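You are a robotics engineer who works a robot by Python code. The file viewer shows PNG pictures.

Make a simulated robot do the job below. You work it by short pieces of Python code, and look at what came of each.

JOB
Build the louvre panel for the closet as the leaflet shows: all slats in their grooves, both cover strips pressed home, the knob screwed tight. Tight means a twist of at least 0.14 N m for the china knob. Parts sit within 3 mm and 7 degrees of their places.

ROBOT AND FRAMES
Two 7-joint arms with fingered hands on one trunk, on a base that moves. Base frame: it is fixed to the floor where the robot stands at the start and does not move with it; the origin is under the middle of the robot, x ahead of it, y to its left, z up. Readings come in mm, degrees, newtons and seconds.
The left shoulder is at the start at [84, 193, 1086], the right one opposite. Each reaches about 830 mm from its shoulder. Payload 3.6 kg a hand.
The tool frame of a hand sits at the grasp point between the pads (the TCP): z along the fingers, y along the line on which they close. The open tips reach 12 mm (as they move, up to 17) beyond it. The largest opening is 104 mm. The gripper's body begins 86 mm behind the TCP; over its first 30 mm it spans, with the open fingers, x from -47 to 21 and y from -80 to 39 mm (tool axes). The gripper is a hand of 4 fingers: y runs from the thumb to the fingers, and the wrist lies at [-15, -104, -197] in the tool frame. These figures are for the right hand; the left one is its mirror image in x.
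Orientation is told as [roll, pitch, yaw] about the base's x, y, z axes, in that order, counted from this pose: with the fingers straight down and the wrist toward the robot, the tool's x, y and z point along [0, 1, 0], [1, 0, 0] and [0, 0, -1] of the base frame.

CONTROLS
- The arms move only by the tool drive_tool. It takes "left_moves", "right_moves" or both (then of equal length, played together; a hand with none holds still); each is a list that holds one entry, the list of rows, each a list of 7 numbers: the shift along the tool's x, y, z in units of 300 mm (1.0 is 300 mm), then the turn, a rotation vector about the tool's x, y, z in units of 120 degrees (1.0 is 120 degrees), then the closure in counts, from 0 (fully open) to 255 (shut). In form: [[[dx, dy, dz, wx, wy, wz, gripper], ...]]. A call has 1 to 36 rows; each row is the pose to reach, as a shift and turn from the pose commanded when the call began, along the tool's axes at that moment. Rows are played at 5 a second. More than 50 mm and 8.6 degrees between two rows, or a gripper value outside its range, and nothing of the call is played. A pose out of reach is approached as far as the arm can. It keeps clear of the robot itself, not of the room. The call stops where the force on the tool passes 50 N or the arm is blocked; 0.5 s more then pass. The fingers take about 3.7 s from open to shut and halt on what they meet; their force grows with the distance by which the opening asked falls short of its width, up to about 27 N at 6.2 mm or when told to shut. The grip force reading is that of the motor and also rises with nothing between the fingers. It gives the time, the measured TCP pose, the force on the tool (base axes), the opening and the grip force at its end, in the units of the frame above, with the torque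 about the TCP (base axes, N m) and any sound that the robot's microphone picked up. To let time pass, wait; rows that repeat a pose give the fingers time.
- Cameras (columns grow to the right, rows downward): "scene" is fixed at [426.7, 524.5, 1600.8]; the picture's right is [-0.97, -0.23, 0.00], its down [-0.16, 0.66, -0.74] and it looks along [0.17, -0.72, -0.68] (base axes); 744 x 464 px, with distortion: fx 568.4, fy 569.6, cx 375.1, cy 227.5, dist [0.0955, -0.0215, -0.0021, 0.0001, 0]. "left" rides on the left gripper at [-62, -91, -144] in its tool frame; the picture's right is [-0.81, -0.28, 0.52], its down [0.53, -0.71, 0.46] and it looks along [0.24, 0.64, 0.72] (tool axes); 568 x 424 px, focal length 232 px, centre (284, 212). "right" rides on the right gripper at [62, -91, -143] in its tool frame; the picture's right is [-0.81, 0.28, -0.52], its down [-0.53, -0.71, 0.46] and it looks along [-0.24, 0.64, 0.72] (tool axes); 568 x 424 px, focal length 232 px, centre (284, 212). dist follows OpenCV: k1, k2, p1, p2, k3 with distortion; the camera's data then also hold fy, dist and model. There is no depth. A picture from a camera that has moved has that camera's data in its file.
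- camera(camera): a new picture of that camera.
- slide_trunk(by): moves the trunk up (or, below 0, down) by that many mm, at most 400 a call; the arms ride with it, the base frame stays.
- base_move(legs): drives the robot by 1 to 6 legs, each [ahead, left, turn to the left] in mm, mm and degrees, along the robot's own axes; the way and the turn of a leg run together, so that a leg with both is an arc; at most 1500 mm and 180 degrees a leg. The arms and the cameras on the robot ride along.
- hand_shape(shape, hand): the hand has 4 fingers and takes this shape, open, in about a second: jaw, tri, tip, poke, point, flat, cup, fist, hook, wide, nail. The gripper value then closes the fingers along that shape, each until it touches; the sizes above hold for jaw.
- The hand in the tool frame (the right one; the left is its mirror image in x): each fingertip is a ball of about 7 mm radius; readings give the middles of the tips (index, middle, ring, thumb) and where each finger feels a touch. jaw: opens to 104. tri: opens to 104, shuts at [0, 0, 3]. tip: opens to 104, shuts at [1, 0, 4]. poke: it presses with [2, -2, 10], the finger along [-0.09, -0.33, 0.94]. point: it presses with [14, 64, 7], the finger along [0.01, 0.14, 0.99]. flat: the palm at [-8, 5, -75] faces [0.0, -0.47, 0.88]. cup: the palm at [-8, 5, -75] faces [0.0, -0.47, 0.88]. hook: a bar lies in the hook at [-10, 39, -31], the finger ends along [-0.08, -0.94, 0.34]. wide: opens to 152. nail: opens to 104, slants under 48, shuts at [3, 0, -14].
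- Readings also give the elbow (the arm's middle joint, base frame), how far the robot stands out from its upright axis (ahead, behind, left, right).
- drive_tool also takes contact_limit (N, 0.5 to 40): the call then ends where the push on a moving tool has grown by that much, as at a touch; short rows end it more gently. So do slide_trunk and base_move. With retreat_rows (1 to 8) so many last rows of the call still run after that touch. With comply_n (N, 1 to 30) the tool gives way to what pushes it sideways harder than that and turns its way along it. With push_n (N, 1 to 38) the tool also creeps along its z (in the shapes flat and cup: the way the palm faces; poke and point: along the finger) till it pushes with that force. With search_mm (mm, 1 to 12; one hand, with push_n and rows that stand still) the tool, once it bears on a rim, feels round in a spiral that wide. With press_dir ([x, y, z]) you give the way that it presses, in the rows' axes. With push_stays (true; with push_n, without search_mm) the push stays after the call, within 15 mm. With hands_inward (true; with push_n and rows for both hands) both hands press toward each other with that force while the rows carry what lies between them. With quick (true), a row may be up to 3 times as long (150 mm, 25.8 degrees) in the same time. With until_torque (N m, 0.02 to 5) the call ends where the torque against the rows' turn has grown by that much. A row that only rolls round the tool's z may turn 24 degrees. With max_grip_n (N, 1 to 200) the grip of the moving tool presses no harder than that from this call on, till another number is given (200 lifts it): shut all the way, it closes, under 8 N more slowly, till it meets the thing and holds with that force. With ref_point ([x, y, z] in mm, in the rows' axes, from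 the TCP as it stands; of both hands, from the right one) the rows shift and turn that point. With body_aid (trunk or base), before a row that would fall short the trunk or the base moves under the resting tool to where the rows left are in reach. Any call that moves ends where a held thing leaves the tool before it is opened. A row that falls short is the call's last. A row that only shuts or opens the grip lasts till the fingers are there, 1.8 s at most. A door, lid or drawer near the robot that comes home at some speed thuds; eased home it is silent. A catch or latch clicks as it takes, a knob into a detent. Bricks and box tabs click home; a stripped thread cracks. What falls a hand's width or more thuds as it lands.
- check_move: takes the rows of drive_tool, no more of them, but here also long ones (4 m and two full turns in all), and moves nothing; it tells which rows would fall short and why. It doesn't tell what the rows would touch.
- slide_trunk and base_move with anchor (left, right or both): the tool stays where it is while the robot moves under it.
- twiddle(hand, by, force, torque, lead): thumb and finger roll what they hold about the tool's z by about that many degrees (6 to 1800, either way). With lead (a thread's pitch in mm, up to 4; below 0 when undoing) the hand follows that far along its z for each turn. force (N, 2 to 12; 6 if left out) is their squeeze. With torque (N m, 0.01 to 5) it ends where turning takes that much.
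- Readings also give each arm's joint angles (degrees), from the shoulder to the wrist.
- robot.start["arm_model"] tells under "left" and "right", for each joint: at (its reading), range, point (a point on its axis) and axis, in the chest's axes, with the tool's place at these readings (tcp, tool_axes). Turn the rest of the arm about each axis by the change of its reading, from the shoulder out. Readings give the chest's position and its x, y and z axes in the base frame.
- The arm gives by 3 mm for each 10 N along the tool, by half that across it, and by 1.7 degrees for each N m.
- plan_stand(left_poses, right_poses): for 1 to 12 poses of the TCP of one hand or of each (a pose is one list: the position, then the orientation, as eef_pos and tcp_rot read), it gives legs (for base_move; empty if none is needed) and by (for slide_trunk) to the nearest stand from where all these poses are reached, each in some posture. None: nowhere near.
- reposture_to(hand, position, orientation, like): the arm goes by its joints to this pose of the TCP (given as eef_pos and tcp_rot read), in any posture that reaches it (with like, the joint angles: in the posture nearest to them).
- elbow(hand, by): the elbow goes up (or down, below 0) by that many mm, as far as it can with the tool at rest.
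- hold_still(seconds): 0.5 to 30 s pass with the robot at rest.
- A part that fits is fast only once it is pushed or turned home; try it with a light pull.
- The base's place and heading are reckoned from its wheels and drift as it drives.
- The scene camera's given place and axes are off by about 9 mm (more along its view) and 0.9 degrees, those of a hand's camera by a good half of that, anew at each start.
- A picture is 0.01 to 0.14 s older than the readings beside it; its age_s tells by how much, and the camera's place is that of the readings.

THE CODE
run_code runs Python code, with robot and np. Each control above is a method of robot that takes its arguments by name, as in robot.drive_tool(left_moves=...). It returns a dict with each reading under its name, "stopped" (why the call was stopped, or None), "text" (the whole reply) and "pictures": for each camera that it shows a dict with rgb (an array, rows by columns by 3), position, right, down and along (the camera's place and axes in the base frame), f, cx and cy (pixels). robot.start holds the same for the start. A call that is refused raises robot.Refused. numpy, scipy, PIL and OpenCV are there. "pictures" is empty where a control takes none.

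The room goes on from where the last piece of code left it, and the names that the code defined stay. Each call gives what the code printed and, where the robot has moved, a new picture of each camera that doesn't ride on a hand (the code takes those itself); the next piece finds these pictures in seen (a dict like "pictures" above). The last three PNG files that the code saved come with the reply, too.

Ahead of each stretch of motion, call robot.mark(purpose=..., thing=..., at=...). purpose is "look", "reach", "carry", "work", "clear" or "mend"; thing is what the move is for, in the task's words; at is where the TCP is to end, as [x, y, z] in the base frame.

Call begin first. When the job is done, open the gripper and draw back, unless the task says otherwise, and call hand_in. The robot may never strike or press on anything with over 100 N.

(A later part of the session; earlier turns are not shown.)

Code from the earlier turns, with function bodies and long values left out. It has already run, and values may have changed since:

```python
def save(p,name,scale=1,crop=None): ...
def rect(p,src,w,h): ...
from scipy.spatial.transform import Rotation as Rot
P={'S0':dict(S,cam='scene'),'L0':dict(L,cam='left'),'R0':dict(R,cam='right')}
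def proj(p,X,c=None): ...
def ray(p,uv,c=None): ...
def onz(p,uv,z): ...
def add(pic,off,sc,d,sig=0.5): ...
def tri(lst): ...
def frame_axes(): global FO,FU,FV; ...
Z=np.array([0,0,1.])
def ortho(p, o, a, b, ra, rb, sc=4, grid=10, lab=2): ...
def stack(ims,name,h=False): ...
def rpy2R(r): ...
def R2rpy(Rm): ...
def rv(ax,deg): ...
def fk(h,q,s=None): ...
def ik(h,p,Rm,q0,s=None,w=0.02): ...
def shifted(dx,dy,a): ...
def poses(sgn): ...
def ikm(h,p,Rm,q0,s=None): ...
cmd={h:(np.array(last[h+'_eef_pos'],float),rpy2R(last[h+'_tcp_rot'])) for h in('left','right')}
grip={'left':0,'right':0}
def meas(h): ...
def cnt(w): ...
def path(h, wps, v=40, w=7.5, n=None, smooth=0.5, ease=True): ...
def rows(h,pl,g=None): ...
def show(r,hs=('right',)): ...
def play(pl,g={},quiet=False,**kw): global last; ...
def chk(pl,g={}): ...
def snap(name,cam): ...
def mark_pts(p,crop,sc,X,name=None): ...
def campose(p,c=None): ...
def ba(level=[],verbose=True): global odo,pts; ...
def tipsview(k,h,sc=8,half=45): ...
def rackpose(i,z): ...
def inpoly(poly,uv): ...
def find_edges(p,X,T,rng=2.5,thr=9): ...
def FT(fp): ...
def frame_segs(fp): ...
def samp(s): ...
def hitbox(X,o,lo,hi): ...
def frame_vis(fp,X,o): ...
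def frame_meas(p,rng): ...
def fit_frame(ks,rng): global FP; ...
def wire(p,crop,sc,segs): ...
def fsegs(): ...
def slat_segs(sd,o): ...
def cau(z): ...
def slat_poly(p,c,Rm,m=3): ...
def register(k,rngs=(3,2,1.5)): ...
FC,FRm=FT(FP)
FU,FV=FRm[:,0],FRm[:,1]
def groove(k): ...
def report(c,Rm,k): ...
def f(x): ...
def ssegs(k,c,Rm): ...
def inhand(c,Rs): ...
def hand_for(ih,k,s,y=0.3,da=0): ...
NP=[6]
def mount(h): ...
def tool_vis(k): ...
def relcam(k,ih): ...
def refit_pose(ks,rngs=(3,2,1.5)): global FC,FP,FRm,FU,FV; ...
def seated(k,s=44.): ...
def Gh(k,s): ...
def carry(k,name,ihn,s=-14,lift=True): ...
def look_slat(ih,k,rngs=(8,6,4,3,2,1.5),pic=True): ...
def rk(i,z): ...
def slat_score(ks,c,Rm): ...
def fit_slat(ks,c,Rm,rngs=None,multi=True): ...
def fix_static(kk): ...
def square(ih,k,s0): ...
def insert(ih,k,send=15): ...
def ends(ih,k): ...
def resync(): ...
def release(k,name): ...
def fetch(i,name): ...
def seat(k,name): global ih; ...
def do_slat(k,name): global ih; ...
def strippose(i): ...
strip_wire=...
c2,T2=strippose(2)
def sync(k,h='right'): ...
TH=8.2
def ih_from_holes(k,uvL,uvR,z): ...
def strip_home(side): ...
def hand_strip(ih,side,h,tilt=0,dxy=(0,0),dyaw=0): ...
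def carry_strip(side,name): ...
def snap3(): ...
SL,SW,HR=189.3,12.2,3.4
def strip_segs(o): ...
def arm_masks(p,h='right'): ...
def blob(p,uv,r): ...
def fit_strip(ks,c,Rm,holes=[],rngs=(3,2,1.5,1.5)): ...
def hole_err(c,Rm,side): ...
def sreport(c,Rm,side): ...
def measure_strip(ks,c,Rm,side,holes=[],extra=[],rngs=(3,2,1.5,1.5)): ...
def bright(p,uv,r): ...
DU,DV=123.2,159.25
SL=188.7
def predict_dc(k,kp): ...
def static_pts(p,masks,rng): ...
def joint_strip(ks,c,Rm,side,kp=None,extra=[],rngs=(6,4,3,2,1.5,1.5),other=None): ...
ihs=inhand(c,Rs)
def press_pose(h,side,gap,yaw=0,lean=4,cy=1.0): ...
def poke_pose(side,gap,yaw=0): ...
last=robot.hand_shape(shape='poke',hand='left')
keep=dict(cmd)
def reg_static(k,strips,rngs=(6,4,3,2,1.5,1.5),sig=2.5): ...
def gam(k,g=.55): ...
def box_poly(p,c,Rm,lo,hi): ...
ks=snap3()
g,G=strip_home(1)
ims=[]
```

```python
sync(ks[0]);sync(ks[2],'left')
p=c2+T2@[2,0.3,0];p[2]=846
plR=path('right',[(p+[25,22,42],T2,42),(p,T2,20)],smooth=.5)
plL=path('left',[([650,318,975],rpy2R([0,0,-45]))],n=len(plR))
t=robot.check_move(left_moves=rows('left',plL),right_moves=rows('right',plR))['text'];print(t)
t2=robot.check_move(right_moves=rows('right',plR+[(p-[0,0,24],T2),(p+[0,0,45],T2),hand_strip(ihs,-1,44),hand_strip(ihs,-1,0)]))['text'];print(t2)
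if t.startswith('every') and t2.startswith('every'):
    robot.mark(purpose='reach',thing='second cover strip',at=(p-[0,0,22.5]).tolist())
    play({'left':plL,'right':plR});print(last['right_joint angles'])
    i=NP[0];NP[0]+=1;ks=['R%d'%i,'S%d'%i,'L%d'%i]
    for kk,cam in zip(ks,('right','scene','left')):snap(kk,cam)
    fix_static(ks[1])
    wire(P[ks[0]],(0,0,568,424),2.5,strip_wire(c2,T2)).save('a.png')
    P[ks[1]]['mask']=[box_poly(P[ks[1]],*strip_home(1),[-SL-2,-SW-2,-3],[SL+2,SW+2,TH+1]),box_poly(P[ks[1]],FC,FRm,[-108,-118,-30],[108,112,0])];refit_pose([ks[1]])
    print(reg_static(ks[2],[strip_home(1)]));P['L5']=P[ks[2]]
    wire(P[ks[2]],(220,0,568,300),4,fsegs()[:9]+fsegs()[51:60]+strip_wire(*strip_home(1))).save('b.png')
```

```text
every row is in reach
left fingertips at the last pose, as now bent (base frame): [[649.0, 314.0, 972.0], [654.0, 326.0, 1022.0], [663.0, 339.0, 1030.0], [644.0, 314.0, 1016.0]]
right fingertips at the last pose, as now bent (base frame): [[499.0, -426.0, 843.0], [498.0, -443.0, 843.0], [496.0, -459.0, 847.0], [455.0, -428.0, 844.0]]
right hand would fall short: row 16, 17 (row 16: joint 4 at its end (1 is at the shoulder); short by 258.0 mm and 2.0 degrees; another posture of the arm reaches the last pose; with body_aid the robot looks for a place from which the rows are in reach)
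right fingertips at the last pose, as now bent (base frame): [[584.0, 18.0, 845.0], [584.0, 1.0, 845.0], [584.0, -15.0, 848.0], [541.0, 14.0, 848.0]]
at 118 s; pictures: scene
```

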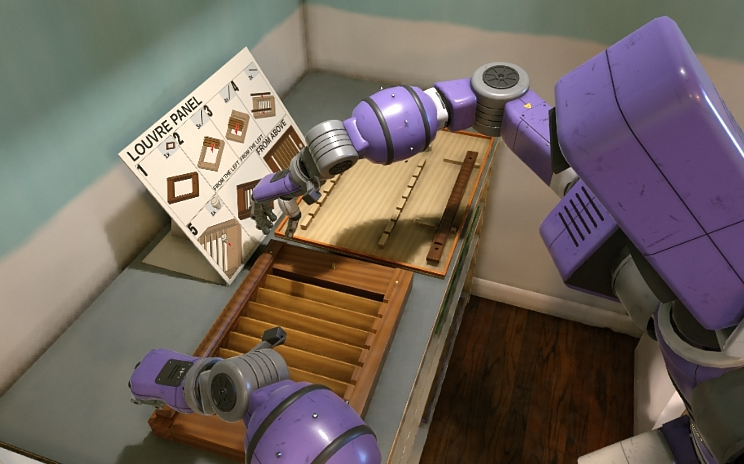

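```python
ihs2=(np.array([-2.5,-0.5,-1.0]),Rot.from_rotvec(np.radians([-2.0,-0.4,1.5])).as_matrix())
tg=hand_strip(ihs2,-1,44)
via=[(np.array([560,-290,892.]),T2),(np.array([590,-130,892.]),tg[1])]
t2=robot.check_move(right_moves=rows('right',plR+[(p-[0,0,24],T2),(p+[0,0,45],T2)]+via+[tg,hand_strip(ihs2,-1,0)]))['text'];print(t2)
if t2.startswith('every'):
    robot.mark(purpose='reach',thing='second cover strip',at=(p-[0,0,22.5]).tolist())
    play({'left':plL,'right':plR});print(last['right_joint angles'])
    i=NP[0];NP[0]+=1;ks=['R%d'%i,'S%d'%i,'L%d'%i]
    for kk,cam in zip(ks,('right','scene','left')):snap(kk,cam)
    fix_static(ks[1])
    wire(P[ks[0]],(0,0,568,424),2.5,strip_wire(c2,T2)).save('a.png')
    P[ks[1]]['mask']=[box_poly(P[ks[1]],*strip_home(1),[-SL-2,-SW-2,-3],[SL+2,SW+2,TH+1]),box_poly(P[ks[1]],FC,FRm,[-108,-118,-30],[108,112,0])];refit_pose([ks[1]])
    print(reg_static(ks[2],[strip_home(1)]));P['L5']=P[ks[2]]
    wire(P[ks[2]],(220,0,568,300),4,fsegs()[:9]+fsegs()[51:60]+strip_wire(*strip_home(1))).save('b.png')
```

```text
every row is in reach
right fingertips at the last pose, as now bent (base frame): [[582.0, 17.0, 843.0], [582.0, 0.0, 843.0], [582.0, -16.0, 847.0], [539.0, 13.0, 846.0]]
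t 121.2 stopped: None
left pos [651.4, 316.3, 976.2] rot [0.0, -0.1, -44.8] F [-0.5, -1.1, 0.2] T [-0.01, 0.0, 0.0] w 0.2 0.1 | meas-cmd [ 1.4 -1.7  1.2] [-0.07 -0.07  0.2 ]
right pos [476.4, -429.1, 846.2] rot [-0.1, 0.0, -5.7] F [0.0, 0.5, -0.6] T [0.01, -0.03, -0.02] w 29.0 0.1 | meas-cmd [-0.22  1.09  0.2 ] [-0.1   0.01  0.1 ]
  > left joints allow a turn about the tool's z of: [40.0, -160.0]
  > right joints allow a turn about the tool's z of: [140.0, -160.0]
[-25.9, 36.2, 80.4, 116.4, 73.2, -71.6, -2.5]
frame [683.3   -1.35 839.22  -4.79] [96] 0.12 [ 0.69  0.06 -1.18  0.01 -0.01 -0.  ]
(172, np.float64(0.18), array([-1.04,  0.62,  1.91,  0.09,  0.22, -0.19]))
at 121 s; pictures: scene, a.png, b.png
```

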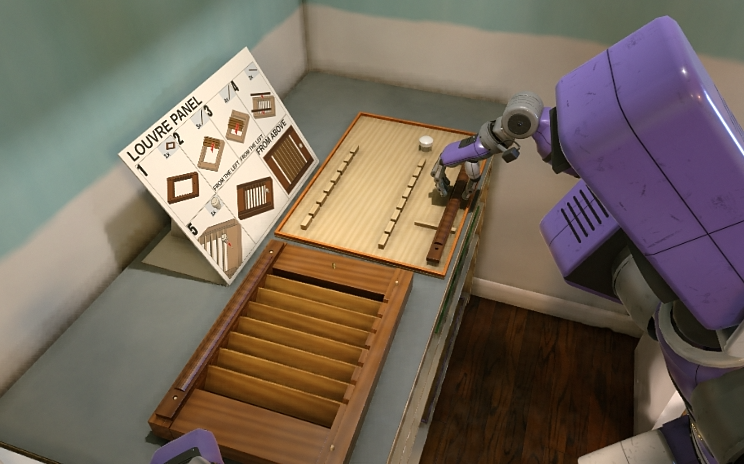

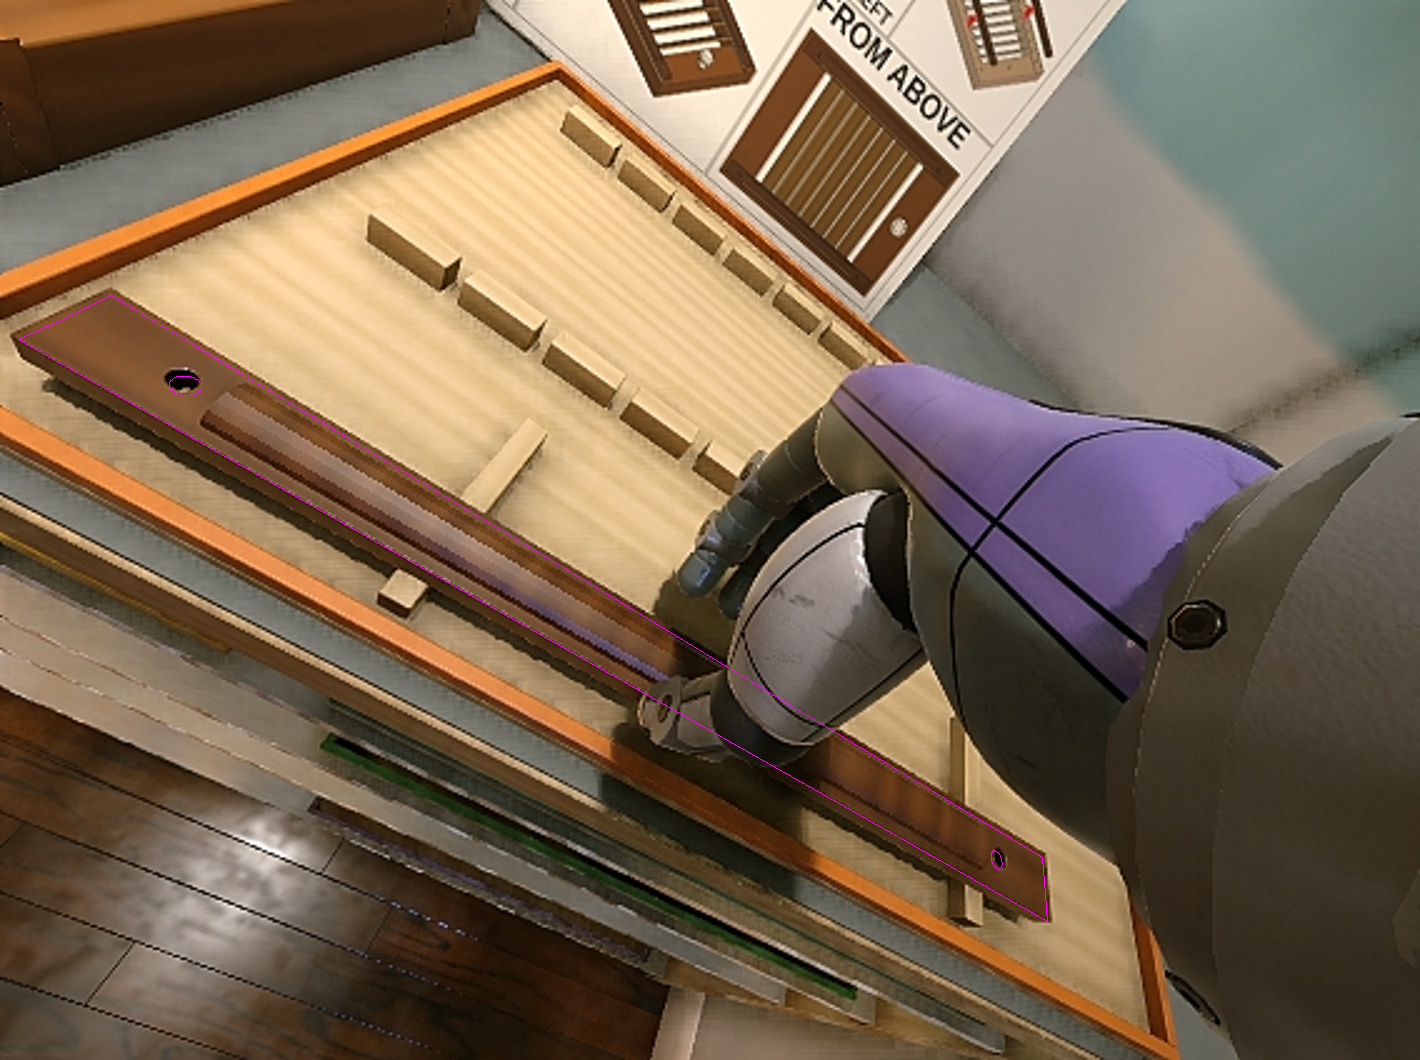

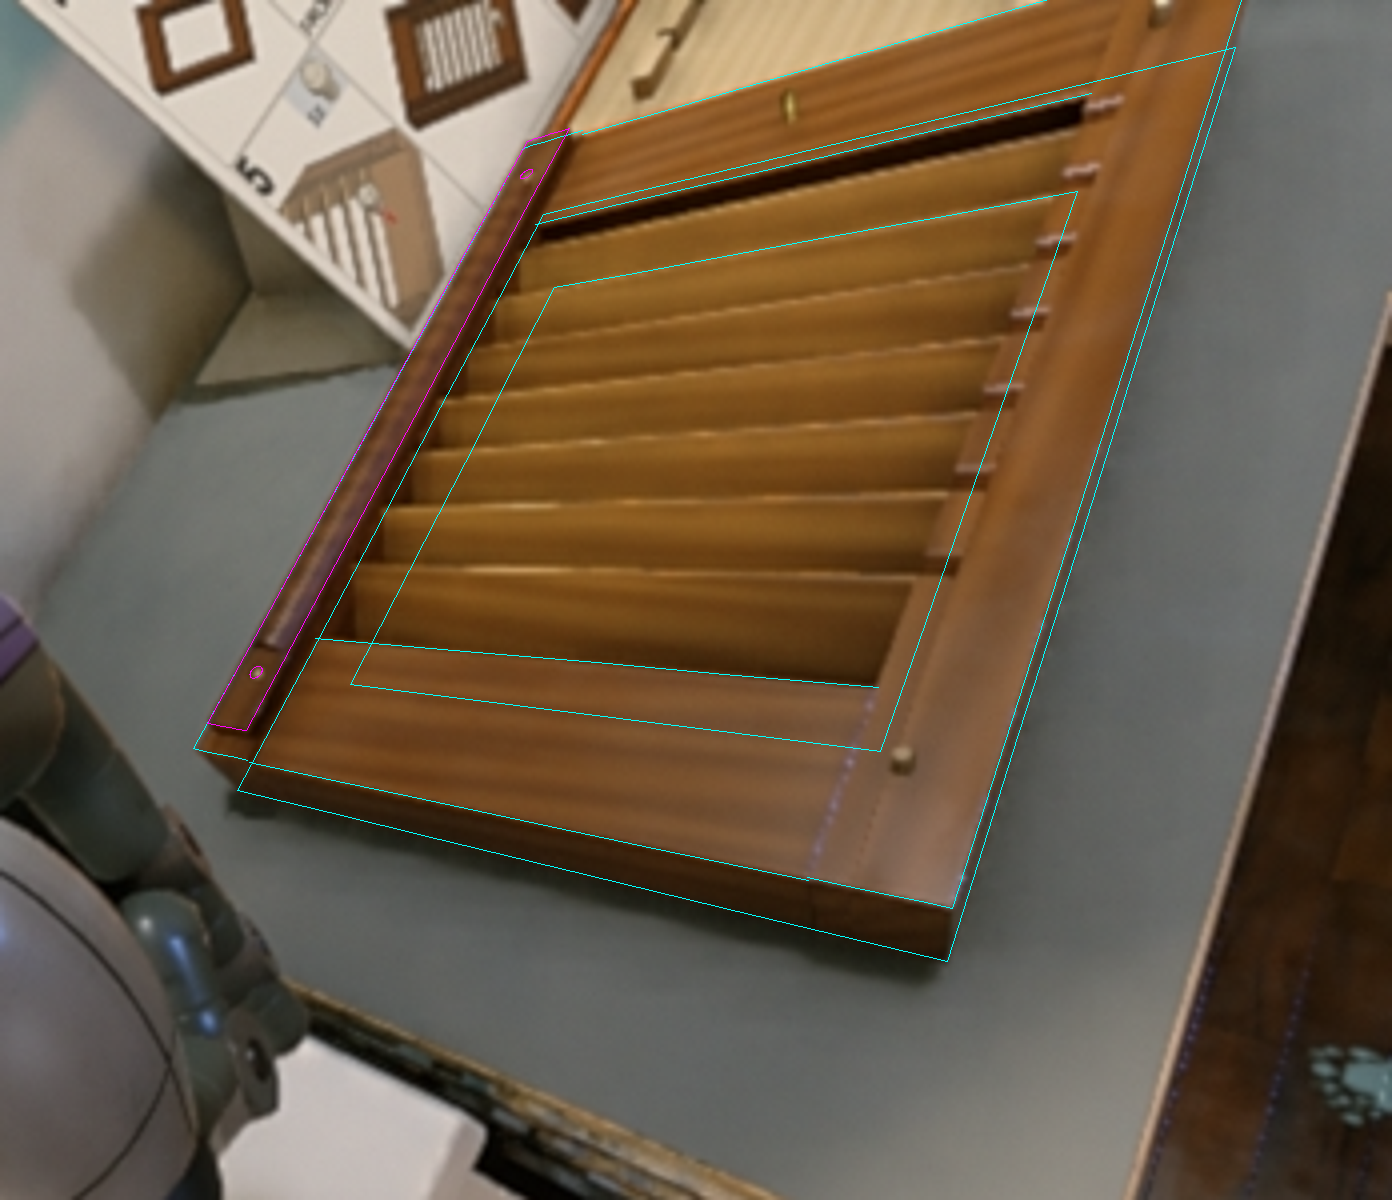

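```python
sync(ks[0])
p=c2+T2@[2,0.3,0];p[2]=823.4
pl=path('right',[(p,T2,10)],ease=False)
play({'right':pl+[pl[-1]]*2},{'right':[grip['right']]*len(pl)+[255,255]},max_grip_n=14);print(last['right_fingertips'])
if not last['stopped'] and 19<last['right_width']<25:
    tg=hand_strip(ihs2,-1,23)
    pl=path('right',[(p+[0,0,20],T2,12),(p+[0,0,66],T2,28)]+via+[(tg[0]+[0,0,20],tg[1],40),(*tg,15)],smooth=.6)
    t=robot.check_move(right_moves=rows('right',pl+[hand_strip(ihs2,-1,0)]))['text'];print(t)
    if t.startswith('every'):
        robot.mark(purpose='carry',thing='second cover strip',at=hand_strip(ihs2,-1,4)[0].tolist())
        play({'right':pl});print(last['right_joint angles'])
        ks=snap3();p,T=cmd['right'];sw=strip_wire(p+T@ihs2[0],T@ihs2[1])
        wire(P[ks[0]],(0,0,568,424),2.5,sw).save('a.png');stack([wire(P[ks[1]],(290,240,450,464),4.5,sw),wire(P[ks[2]],(400,0,568,230),4.5,sw)],'b.png',True)
```

```text
t 123.3 stopped: None
right pos [476.3, -432.1, 824.0] rot [-0.1, 0.0, -5.7] F [0.2, 0.3, 0.0] T [0.02, 0.0, -0.01] w 20.6 13.8 | meas-cmd [-0.32 -1.91  0.6 ] [-0.1   0.01  0.1 ]
  > left_mean force: [-0.12, 0.08, 0.06]
  > right_mean force: [0.19, 0.32, -0.16]
  > right_touch: [[6.5, 12.7, 4.2], [-9.9, 12.3, 3.3], [-28.3, 10.2, 0.1], [0.6, -13.8, 2.8]]
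  > right joints allow a turn about the tool's z of: [150.0, -180.0]
[[4.4, 17.4, 3.9], [-11.7, 16.8, 2.2], [-28.0, 16.8, 0.1], [1.2, -18.6, 3.2]]
every row is in reach
right fingertips at the last pose, as now bent (base frame): [[578.0, 15.0, 842.0], [577.0, -1.0, 843.0], [575.0, -18.0, 846.0], [542.0, 13.0, 844.0]]
t 127.3 stopped: None
right pos [561.0, 10.5, 869.9] rot [0.7, 2.3, -3.3] F [0.3, -0.9, -0.4] T [-0.04, 0.01, 0.0] w 19.5 13.8 | meas-cmd [-0.14 -0.92  0.48] [ 0.29  0.29 -0.02]
  > right_touch: [[6.0, 11.5, 4.2], [-11.3, 12.7, 2.8], [-27.6, 10.8, -0.3], [-0.2, -14.3, 2.9]]
  > right joints allow a turn about the tool's z of: [80.0, -260.0]
[-33.2, 121.6, 60.6, 139.2, 56.4, -83.2, 107.9]
at 127 s; pictures: scene, a.png, b.png
```

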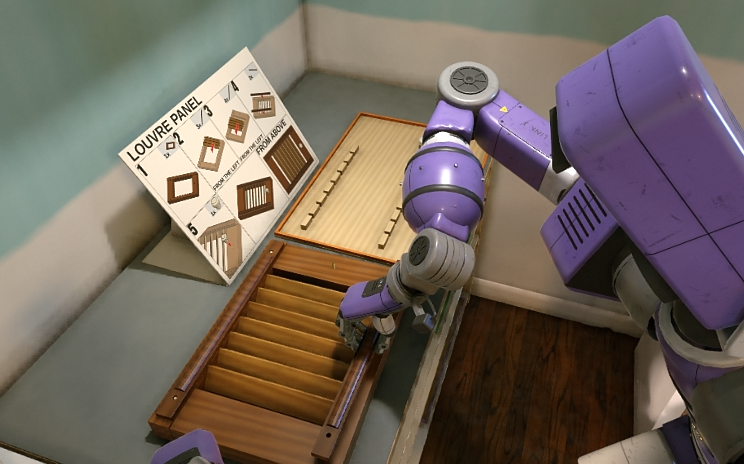

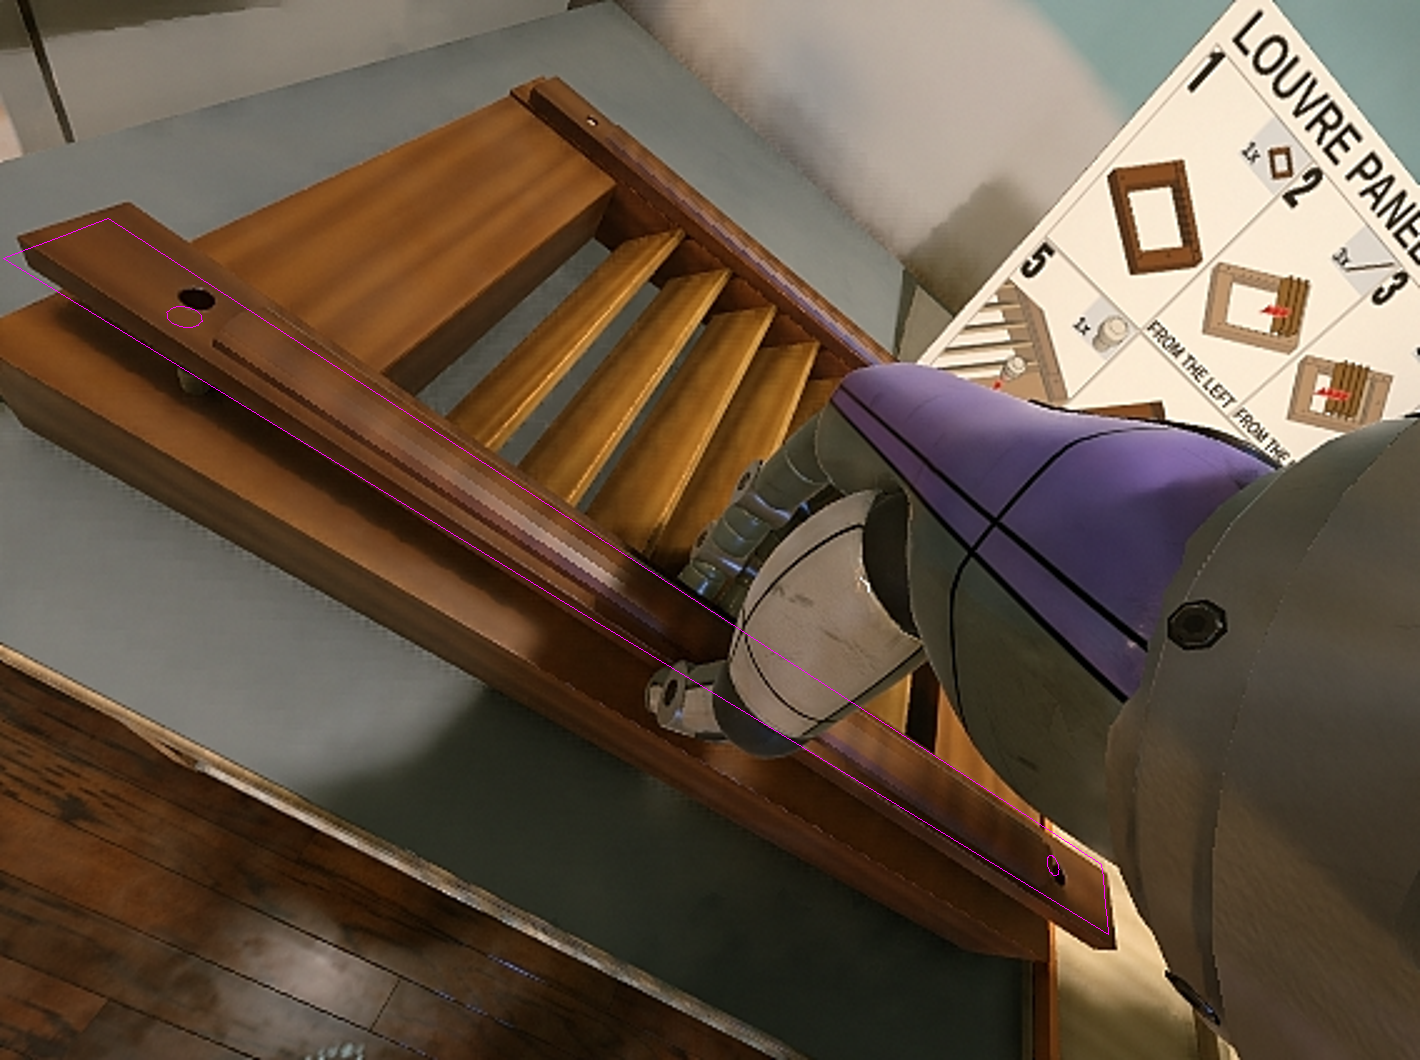

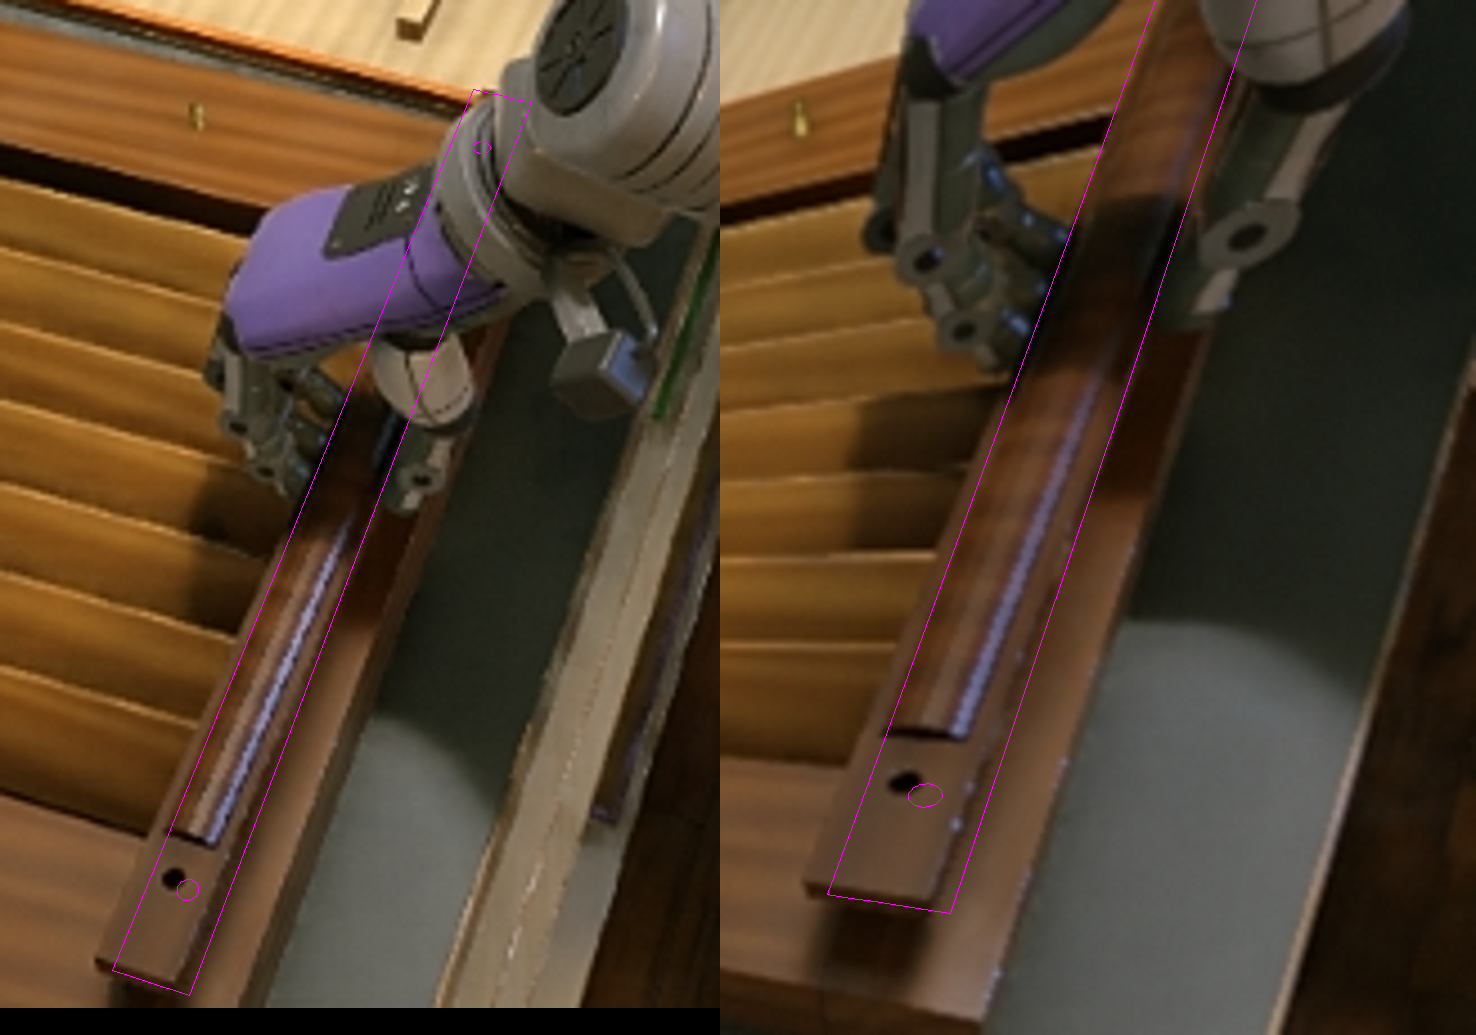

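```python
holes=[(ks[0],1,blob(P[ks[0]],(196/2.5,298/2.5),10)),(ks[0],-1,blob(P[ks[0]],(1059/2.5,875/2.5),6)),(ks[1],1,blob(P[ks[1]],(290+173/4.5,240+878/4.5),4)),(ks[2],1,blob(P[ks[2]],(400+(905-720)/4.5,782/4.5),5.5))]
far=[strip_home(1)]
print(reg_static(ks[0],far+[(p+T@ihs2[0],T@ihs2[1])]))
for k in ks:P[k]['mask']=arm_masks(P[k]) if k[0]!='R' else []
c,Rs=fit_strip(ks,p+T@ihs2[0],T@ihs2[1],holes,(2,));sreport(c,Rs,-1)
c,Rs=joint_strip(ks,c,Rs,-1,extra=far,rngs=(3,2,1.5,1.5))
```

```text
(81, np.float64(0.15), array([ 0.5 ,  1.7 ,  1.65,  0.01, -0.04,  0.04]))
strip fit [137, 62, 61] 0.28 0.56
in hand [-3.63 -0.26 -2.1 ] [-3.78 -0.26  2.91] | holes (along, across, up) [-1.17  4.5  24.53] [-1.07 -3.37 23.65] rot [-1.77  0.14  1.42]
joint 81 [135, 66, 54] 0.21 dc [ 0.82  1.43  1.72 -0.03 -0.1   0.07] pred [ 0.5   1.7   1.65  0.01 -0.04  0.04]
in hand [-3.58 -0.12 -2.21] [-4.04 -0.25  2.92] | holes (along, across, up) [-1.11  4.72 24.69] [-1.01 -3.23 23.7 ] rot [-2.03  0.15  1.43]
at 127 s; pictures: a.png, b.png
```

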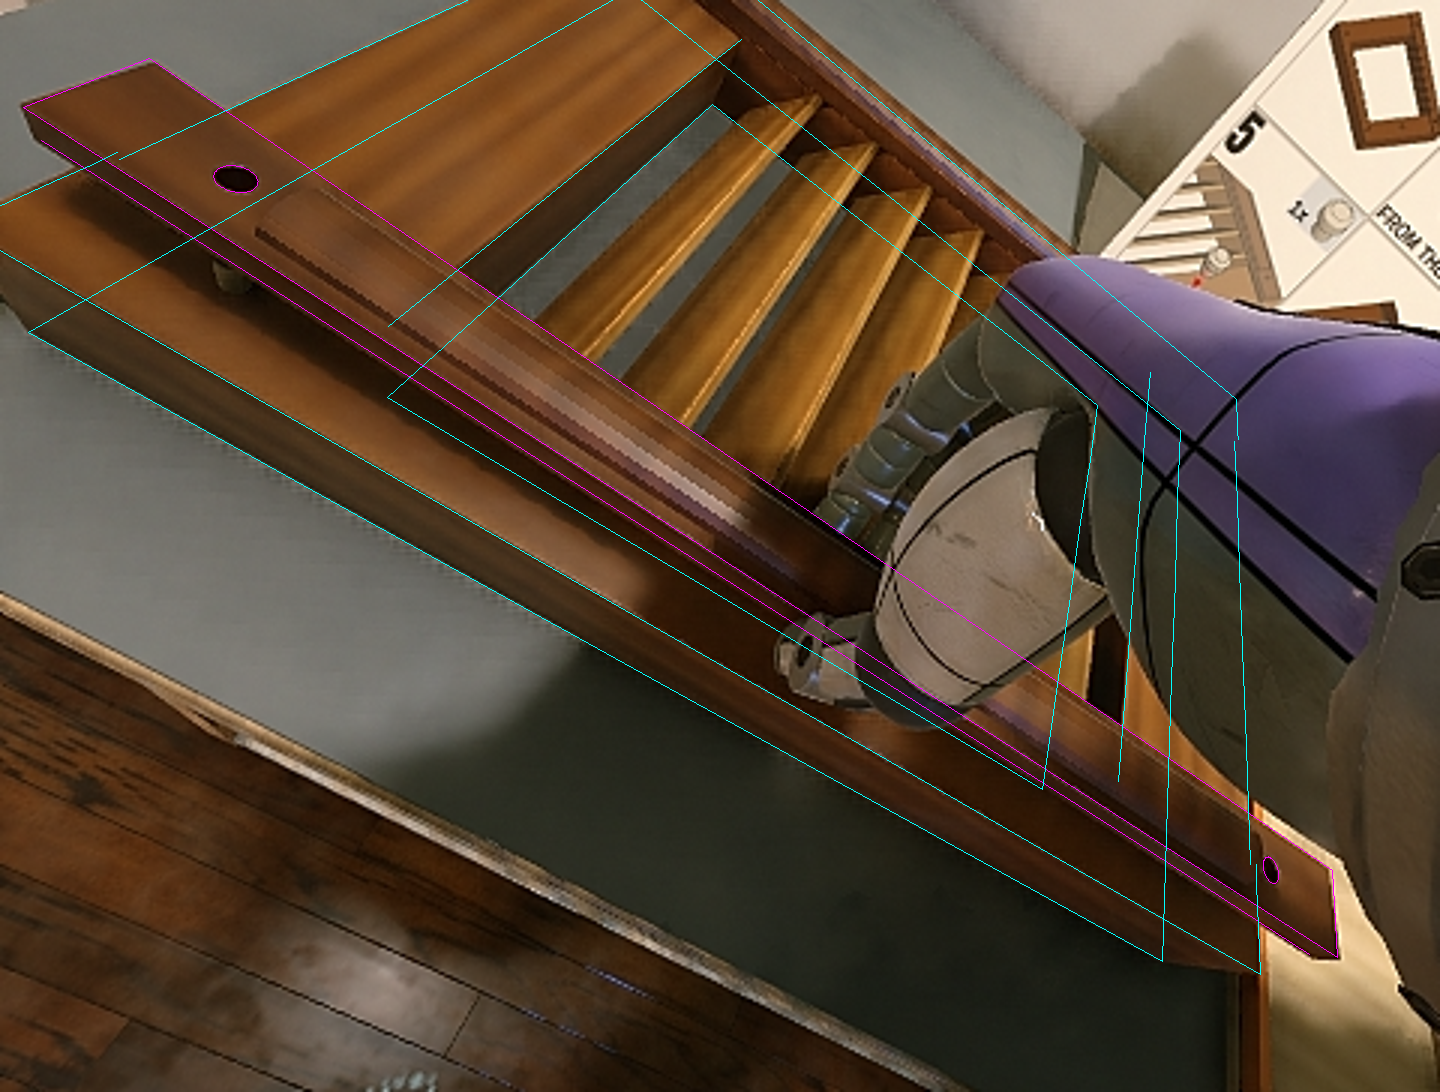

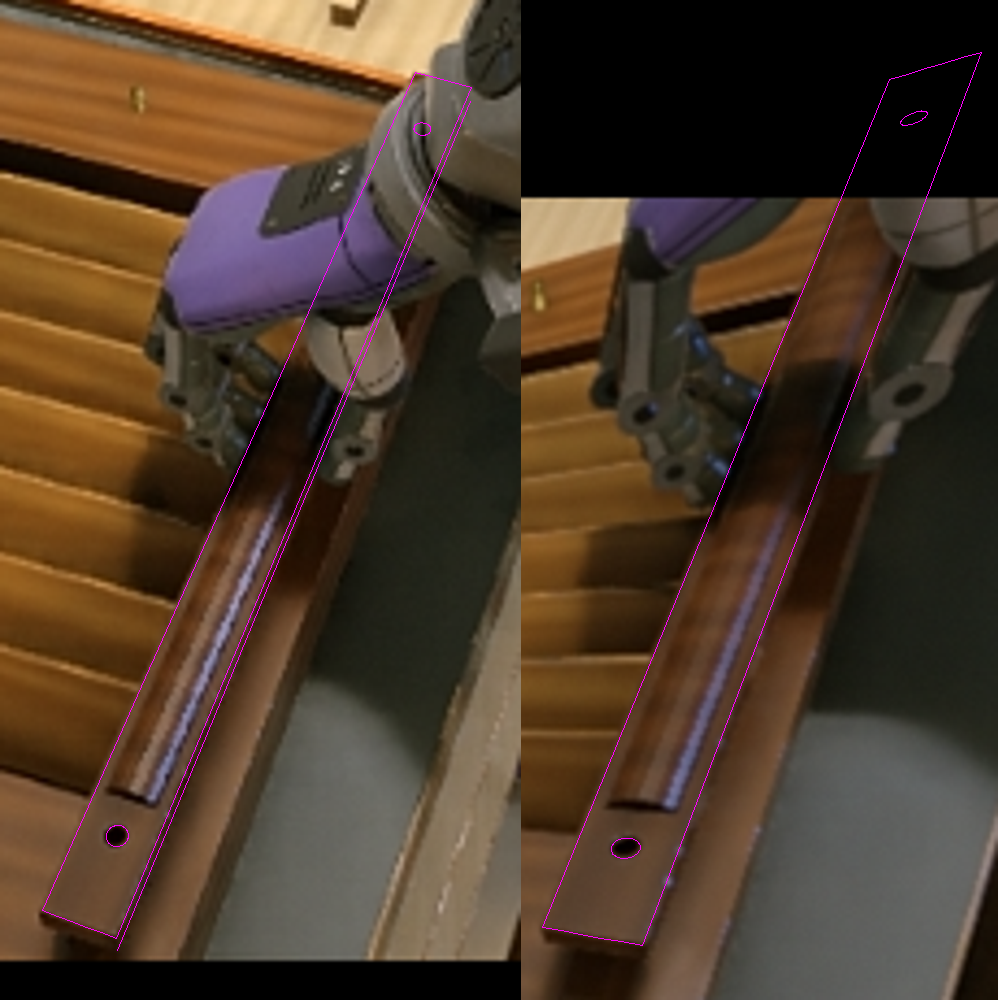

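```python
ihs=inhand(c,Rs);ihs=(ihs[0],ihs[1]@rv([1,0,0],0.8));kp=ks[0]
play({'right':[hand_strip(ihs,-1,16),hand_strip(ihs,-1,10.7)]})
ks=snap3();p,T=cmd['right'];c,Rs=joint_strip(ks,p+T@ihs[0],T@ihs[1],-1,kp,extra=far)
```

```text
t 128.1 stopped: None
right pos [560.4, 12.0, 856.2] rot [0.3, 3.2, -1.8] F [-0.6, -0.1, -0.9] T [-0.02, 0.02, 0.01] w 19.5 14.6 | meas-cmd [-0.24 -0.54  0.28] [-0.01 -0.03  0.06]
  > right_touch: [[5.4, 11.7, 3.7], [-10.9, 12.0, 2.3], [-28.5, 10.8, 0.2], [0.2, -13.4, 2.4]]
  > right joints allow a turn about the tool's z of: [80.0, -250.0]
joint 84 [130, 62, 55] 0.21 dc [ 1.92  0.68 -0.57  0.02 -0.14  0.08] pred [ 1.76  0.28 -0.43 -0.1  -0.17  0.12]
in hand [-3.74 -0.07 -2.39] [-3.77 -0.28  2.86] | holes (along, across, up) [-0.16 -0.03 10.78] [-0.16  0.32 10.98] rot [-0.53 -0.04 -0.06]
at 128 s; pictures: scene, a.png, b.png
```

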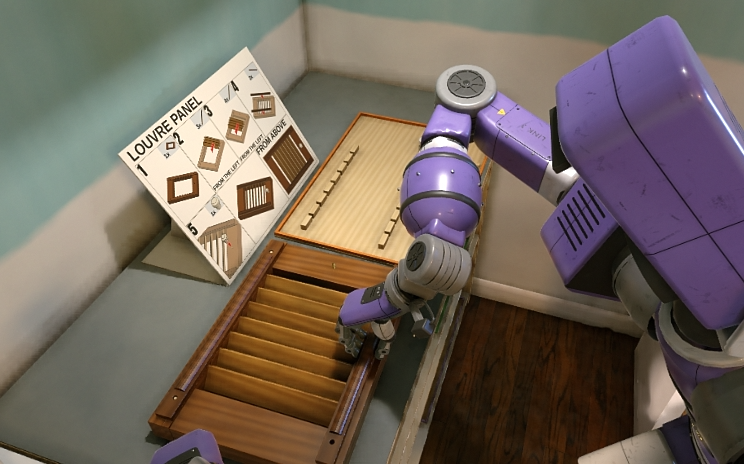

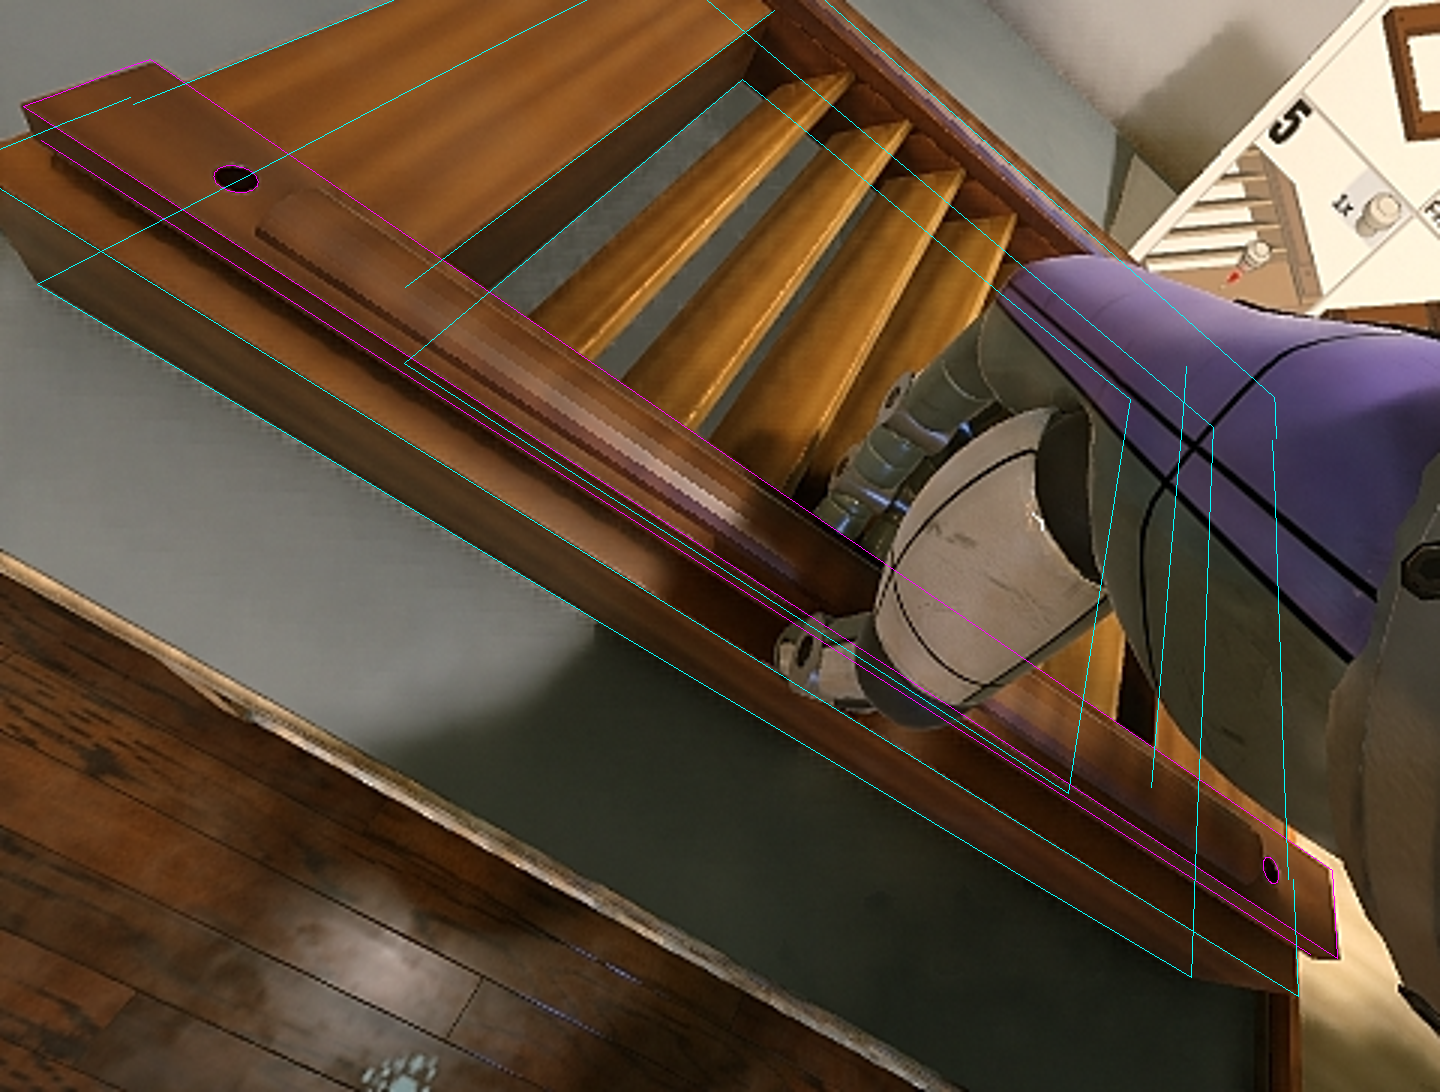

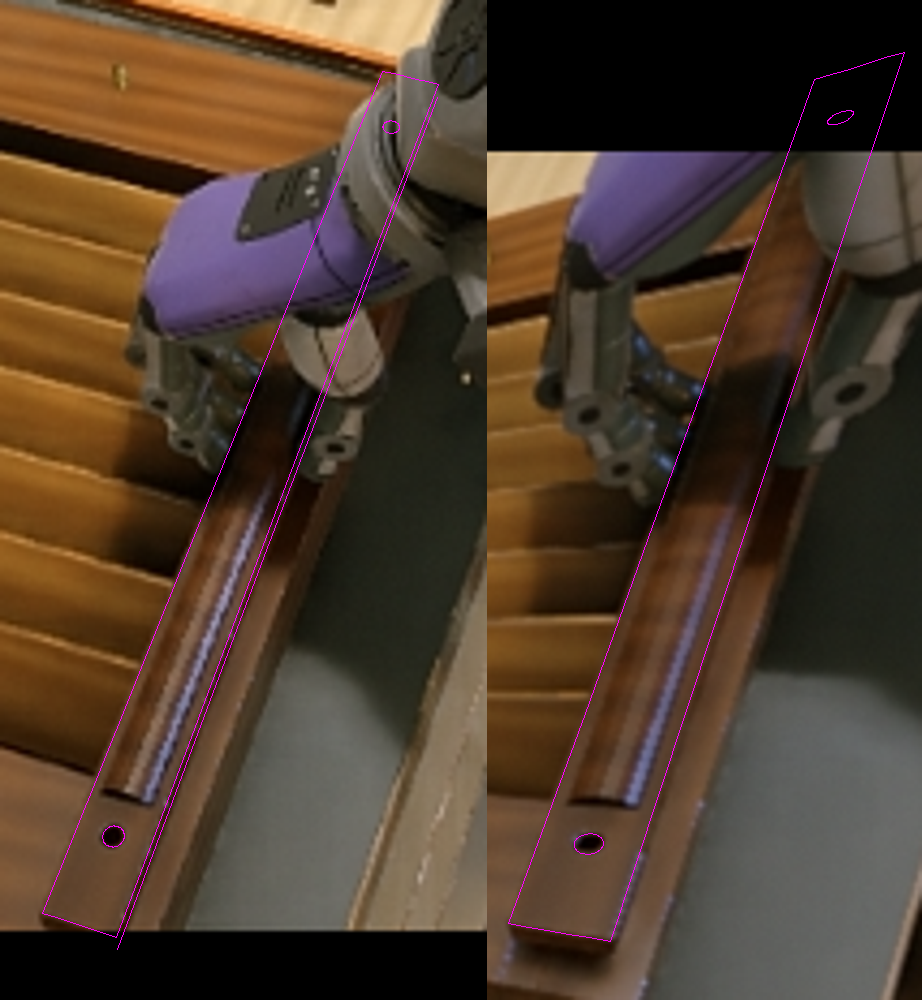

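```python
import inspect
ihs=inhand(c,Rs);kp=ks[0]
robot.mark(purpose='carry',thing='second cover strip',at=[float(x) for x in hand_strip(ihs,-1,4.3)[0]])
play({'right':[hand_strip(ihs,-1,h) for h in (9.5,8,6.5,5,4.3)]},contact_limit=4)
ks=snap3(); out=joint_strip(ks,cmd['right'][0]+cmd['right'][1]@ihs[0],cmd['right'][1]@ihs[1],-1,kp,extra=far)
print(out)
```

```text
t 129.5 stopped: stopped in row 4 (right hand): the force on the tool changed by as much as was asked; the commanded pose now lies on the row's line, as far along as the tool got
right pos [561.6, 12.7, 853.3] rot [0.3, 3.6, -1.7] F [0.6, 0.1, -0.1] T [-0.01, -0.01, -0.02] w 20.4 14.0 | meas-cmd [0. 0. 0.] [0. 0. 0.]
  > right_touch: [[5.8, 12.2, 4.2], [-11.3, 11.5, 3.3], [-27.0, 11.7, 0.4], [-1.1, -14.5, 2.8]]
  > right joints allow a turn about the tool's z of: [80.0, -250.0]
  > stopped in row 4 (right hand): the force on the tool changed by as much as was asked; the commanded pose now lies on the row's line, as far along as the tool got
joint 83 [129, 61, 57] 0.22 dc [ 1.25  0.44  0.66  0.09 -0.25  0.11] pred [ 1.97  0.57  0.86  0.19 -0.34  0.12]
in hand [-3.54 -0.6  -2.67] [-3.56 -0.    1.7 ] | holes (along, across, up) [ 0.24 -3.32  9.24] [0.34 4.32 7.9 ] rot [ 0.05  0.24 -1.37]
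(array([561.06,   9.16, 855.98]), array([[ 0.06,  1.  , -0.  ],
       [ 1.  , -0.06,  0.  ],
       [ 0.  , -0.  , -1.  ]]))
at 130 s; pictures: scene, a.png, b.png
```

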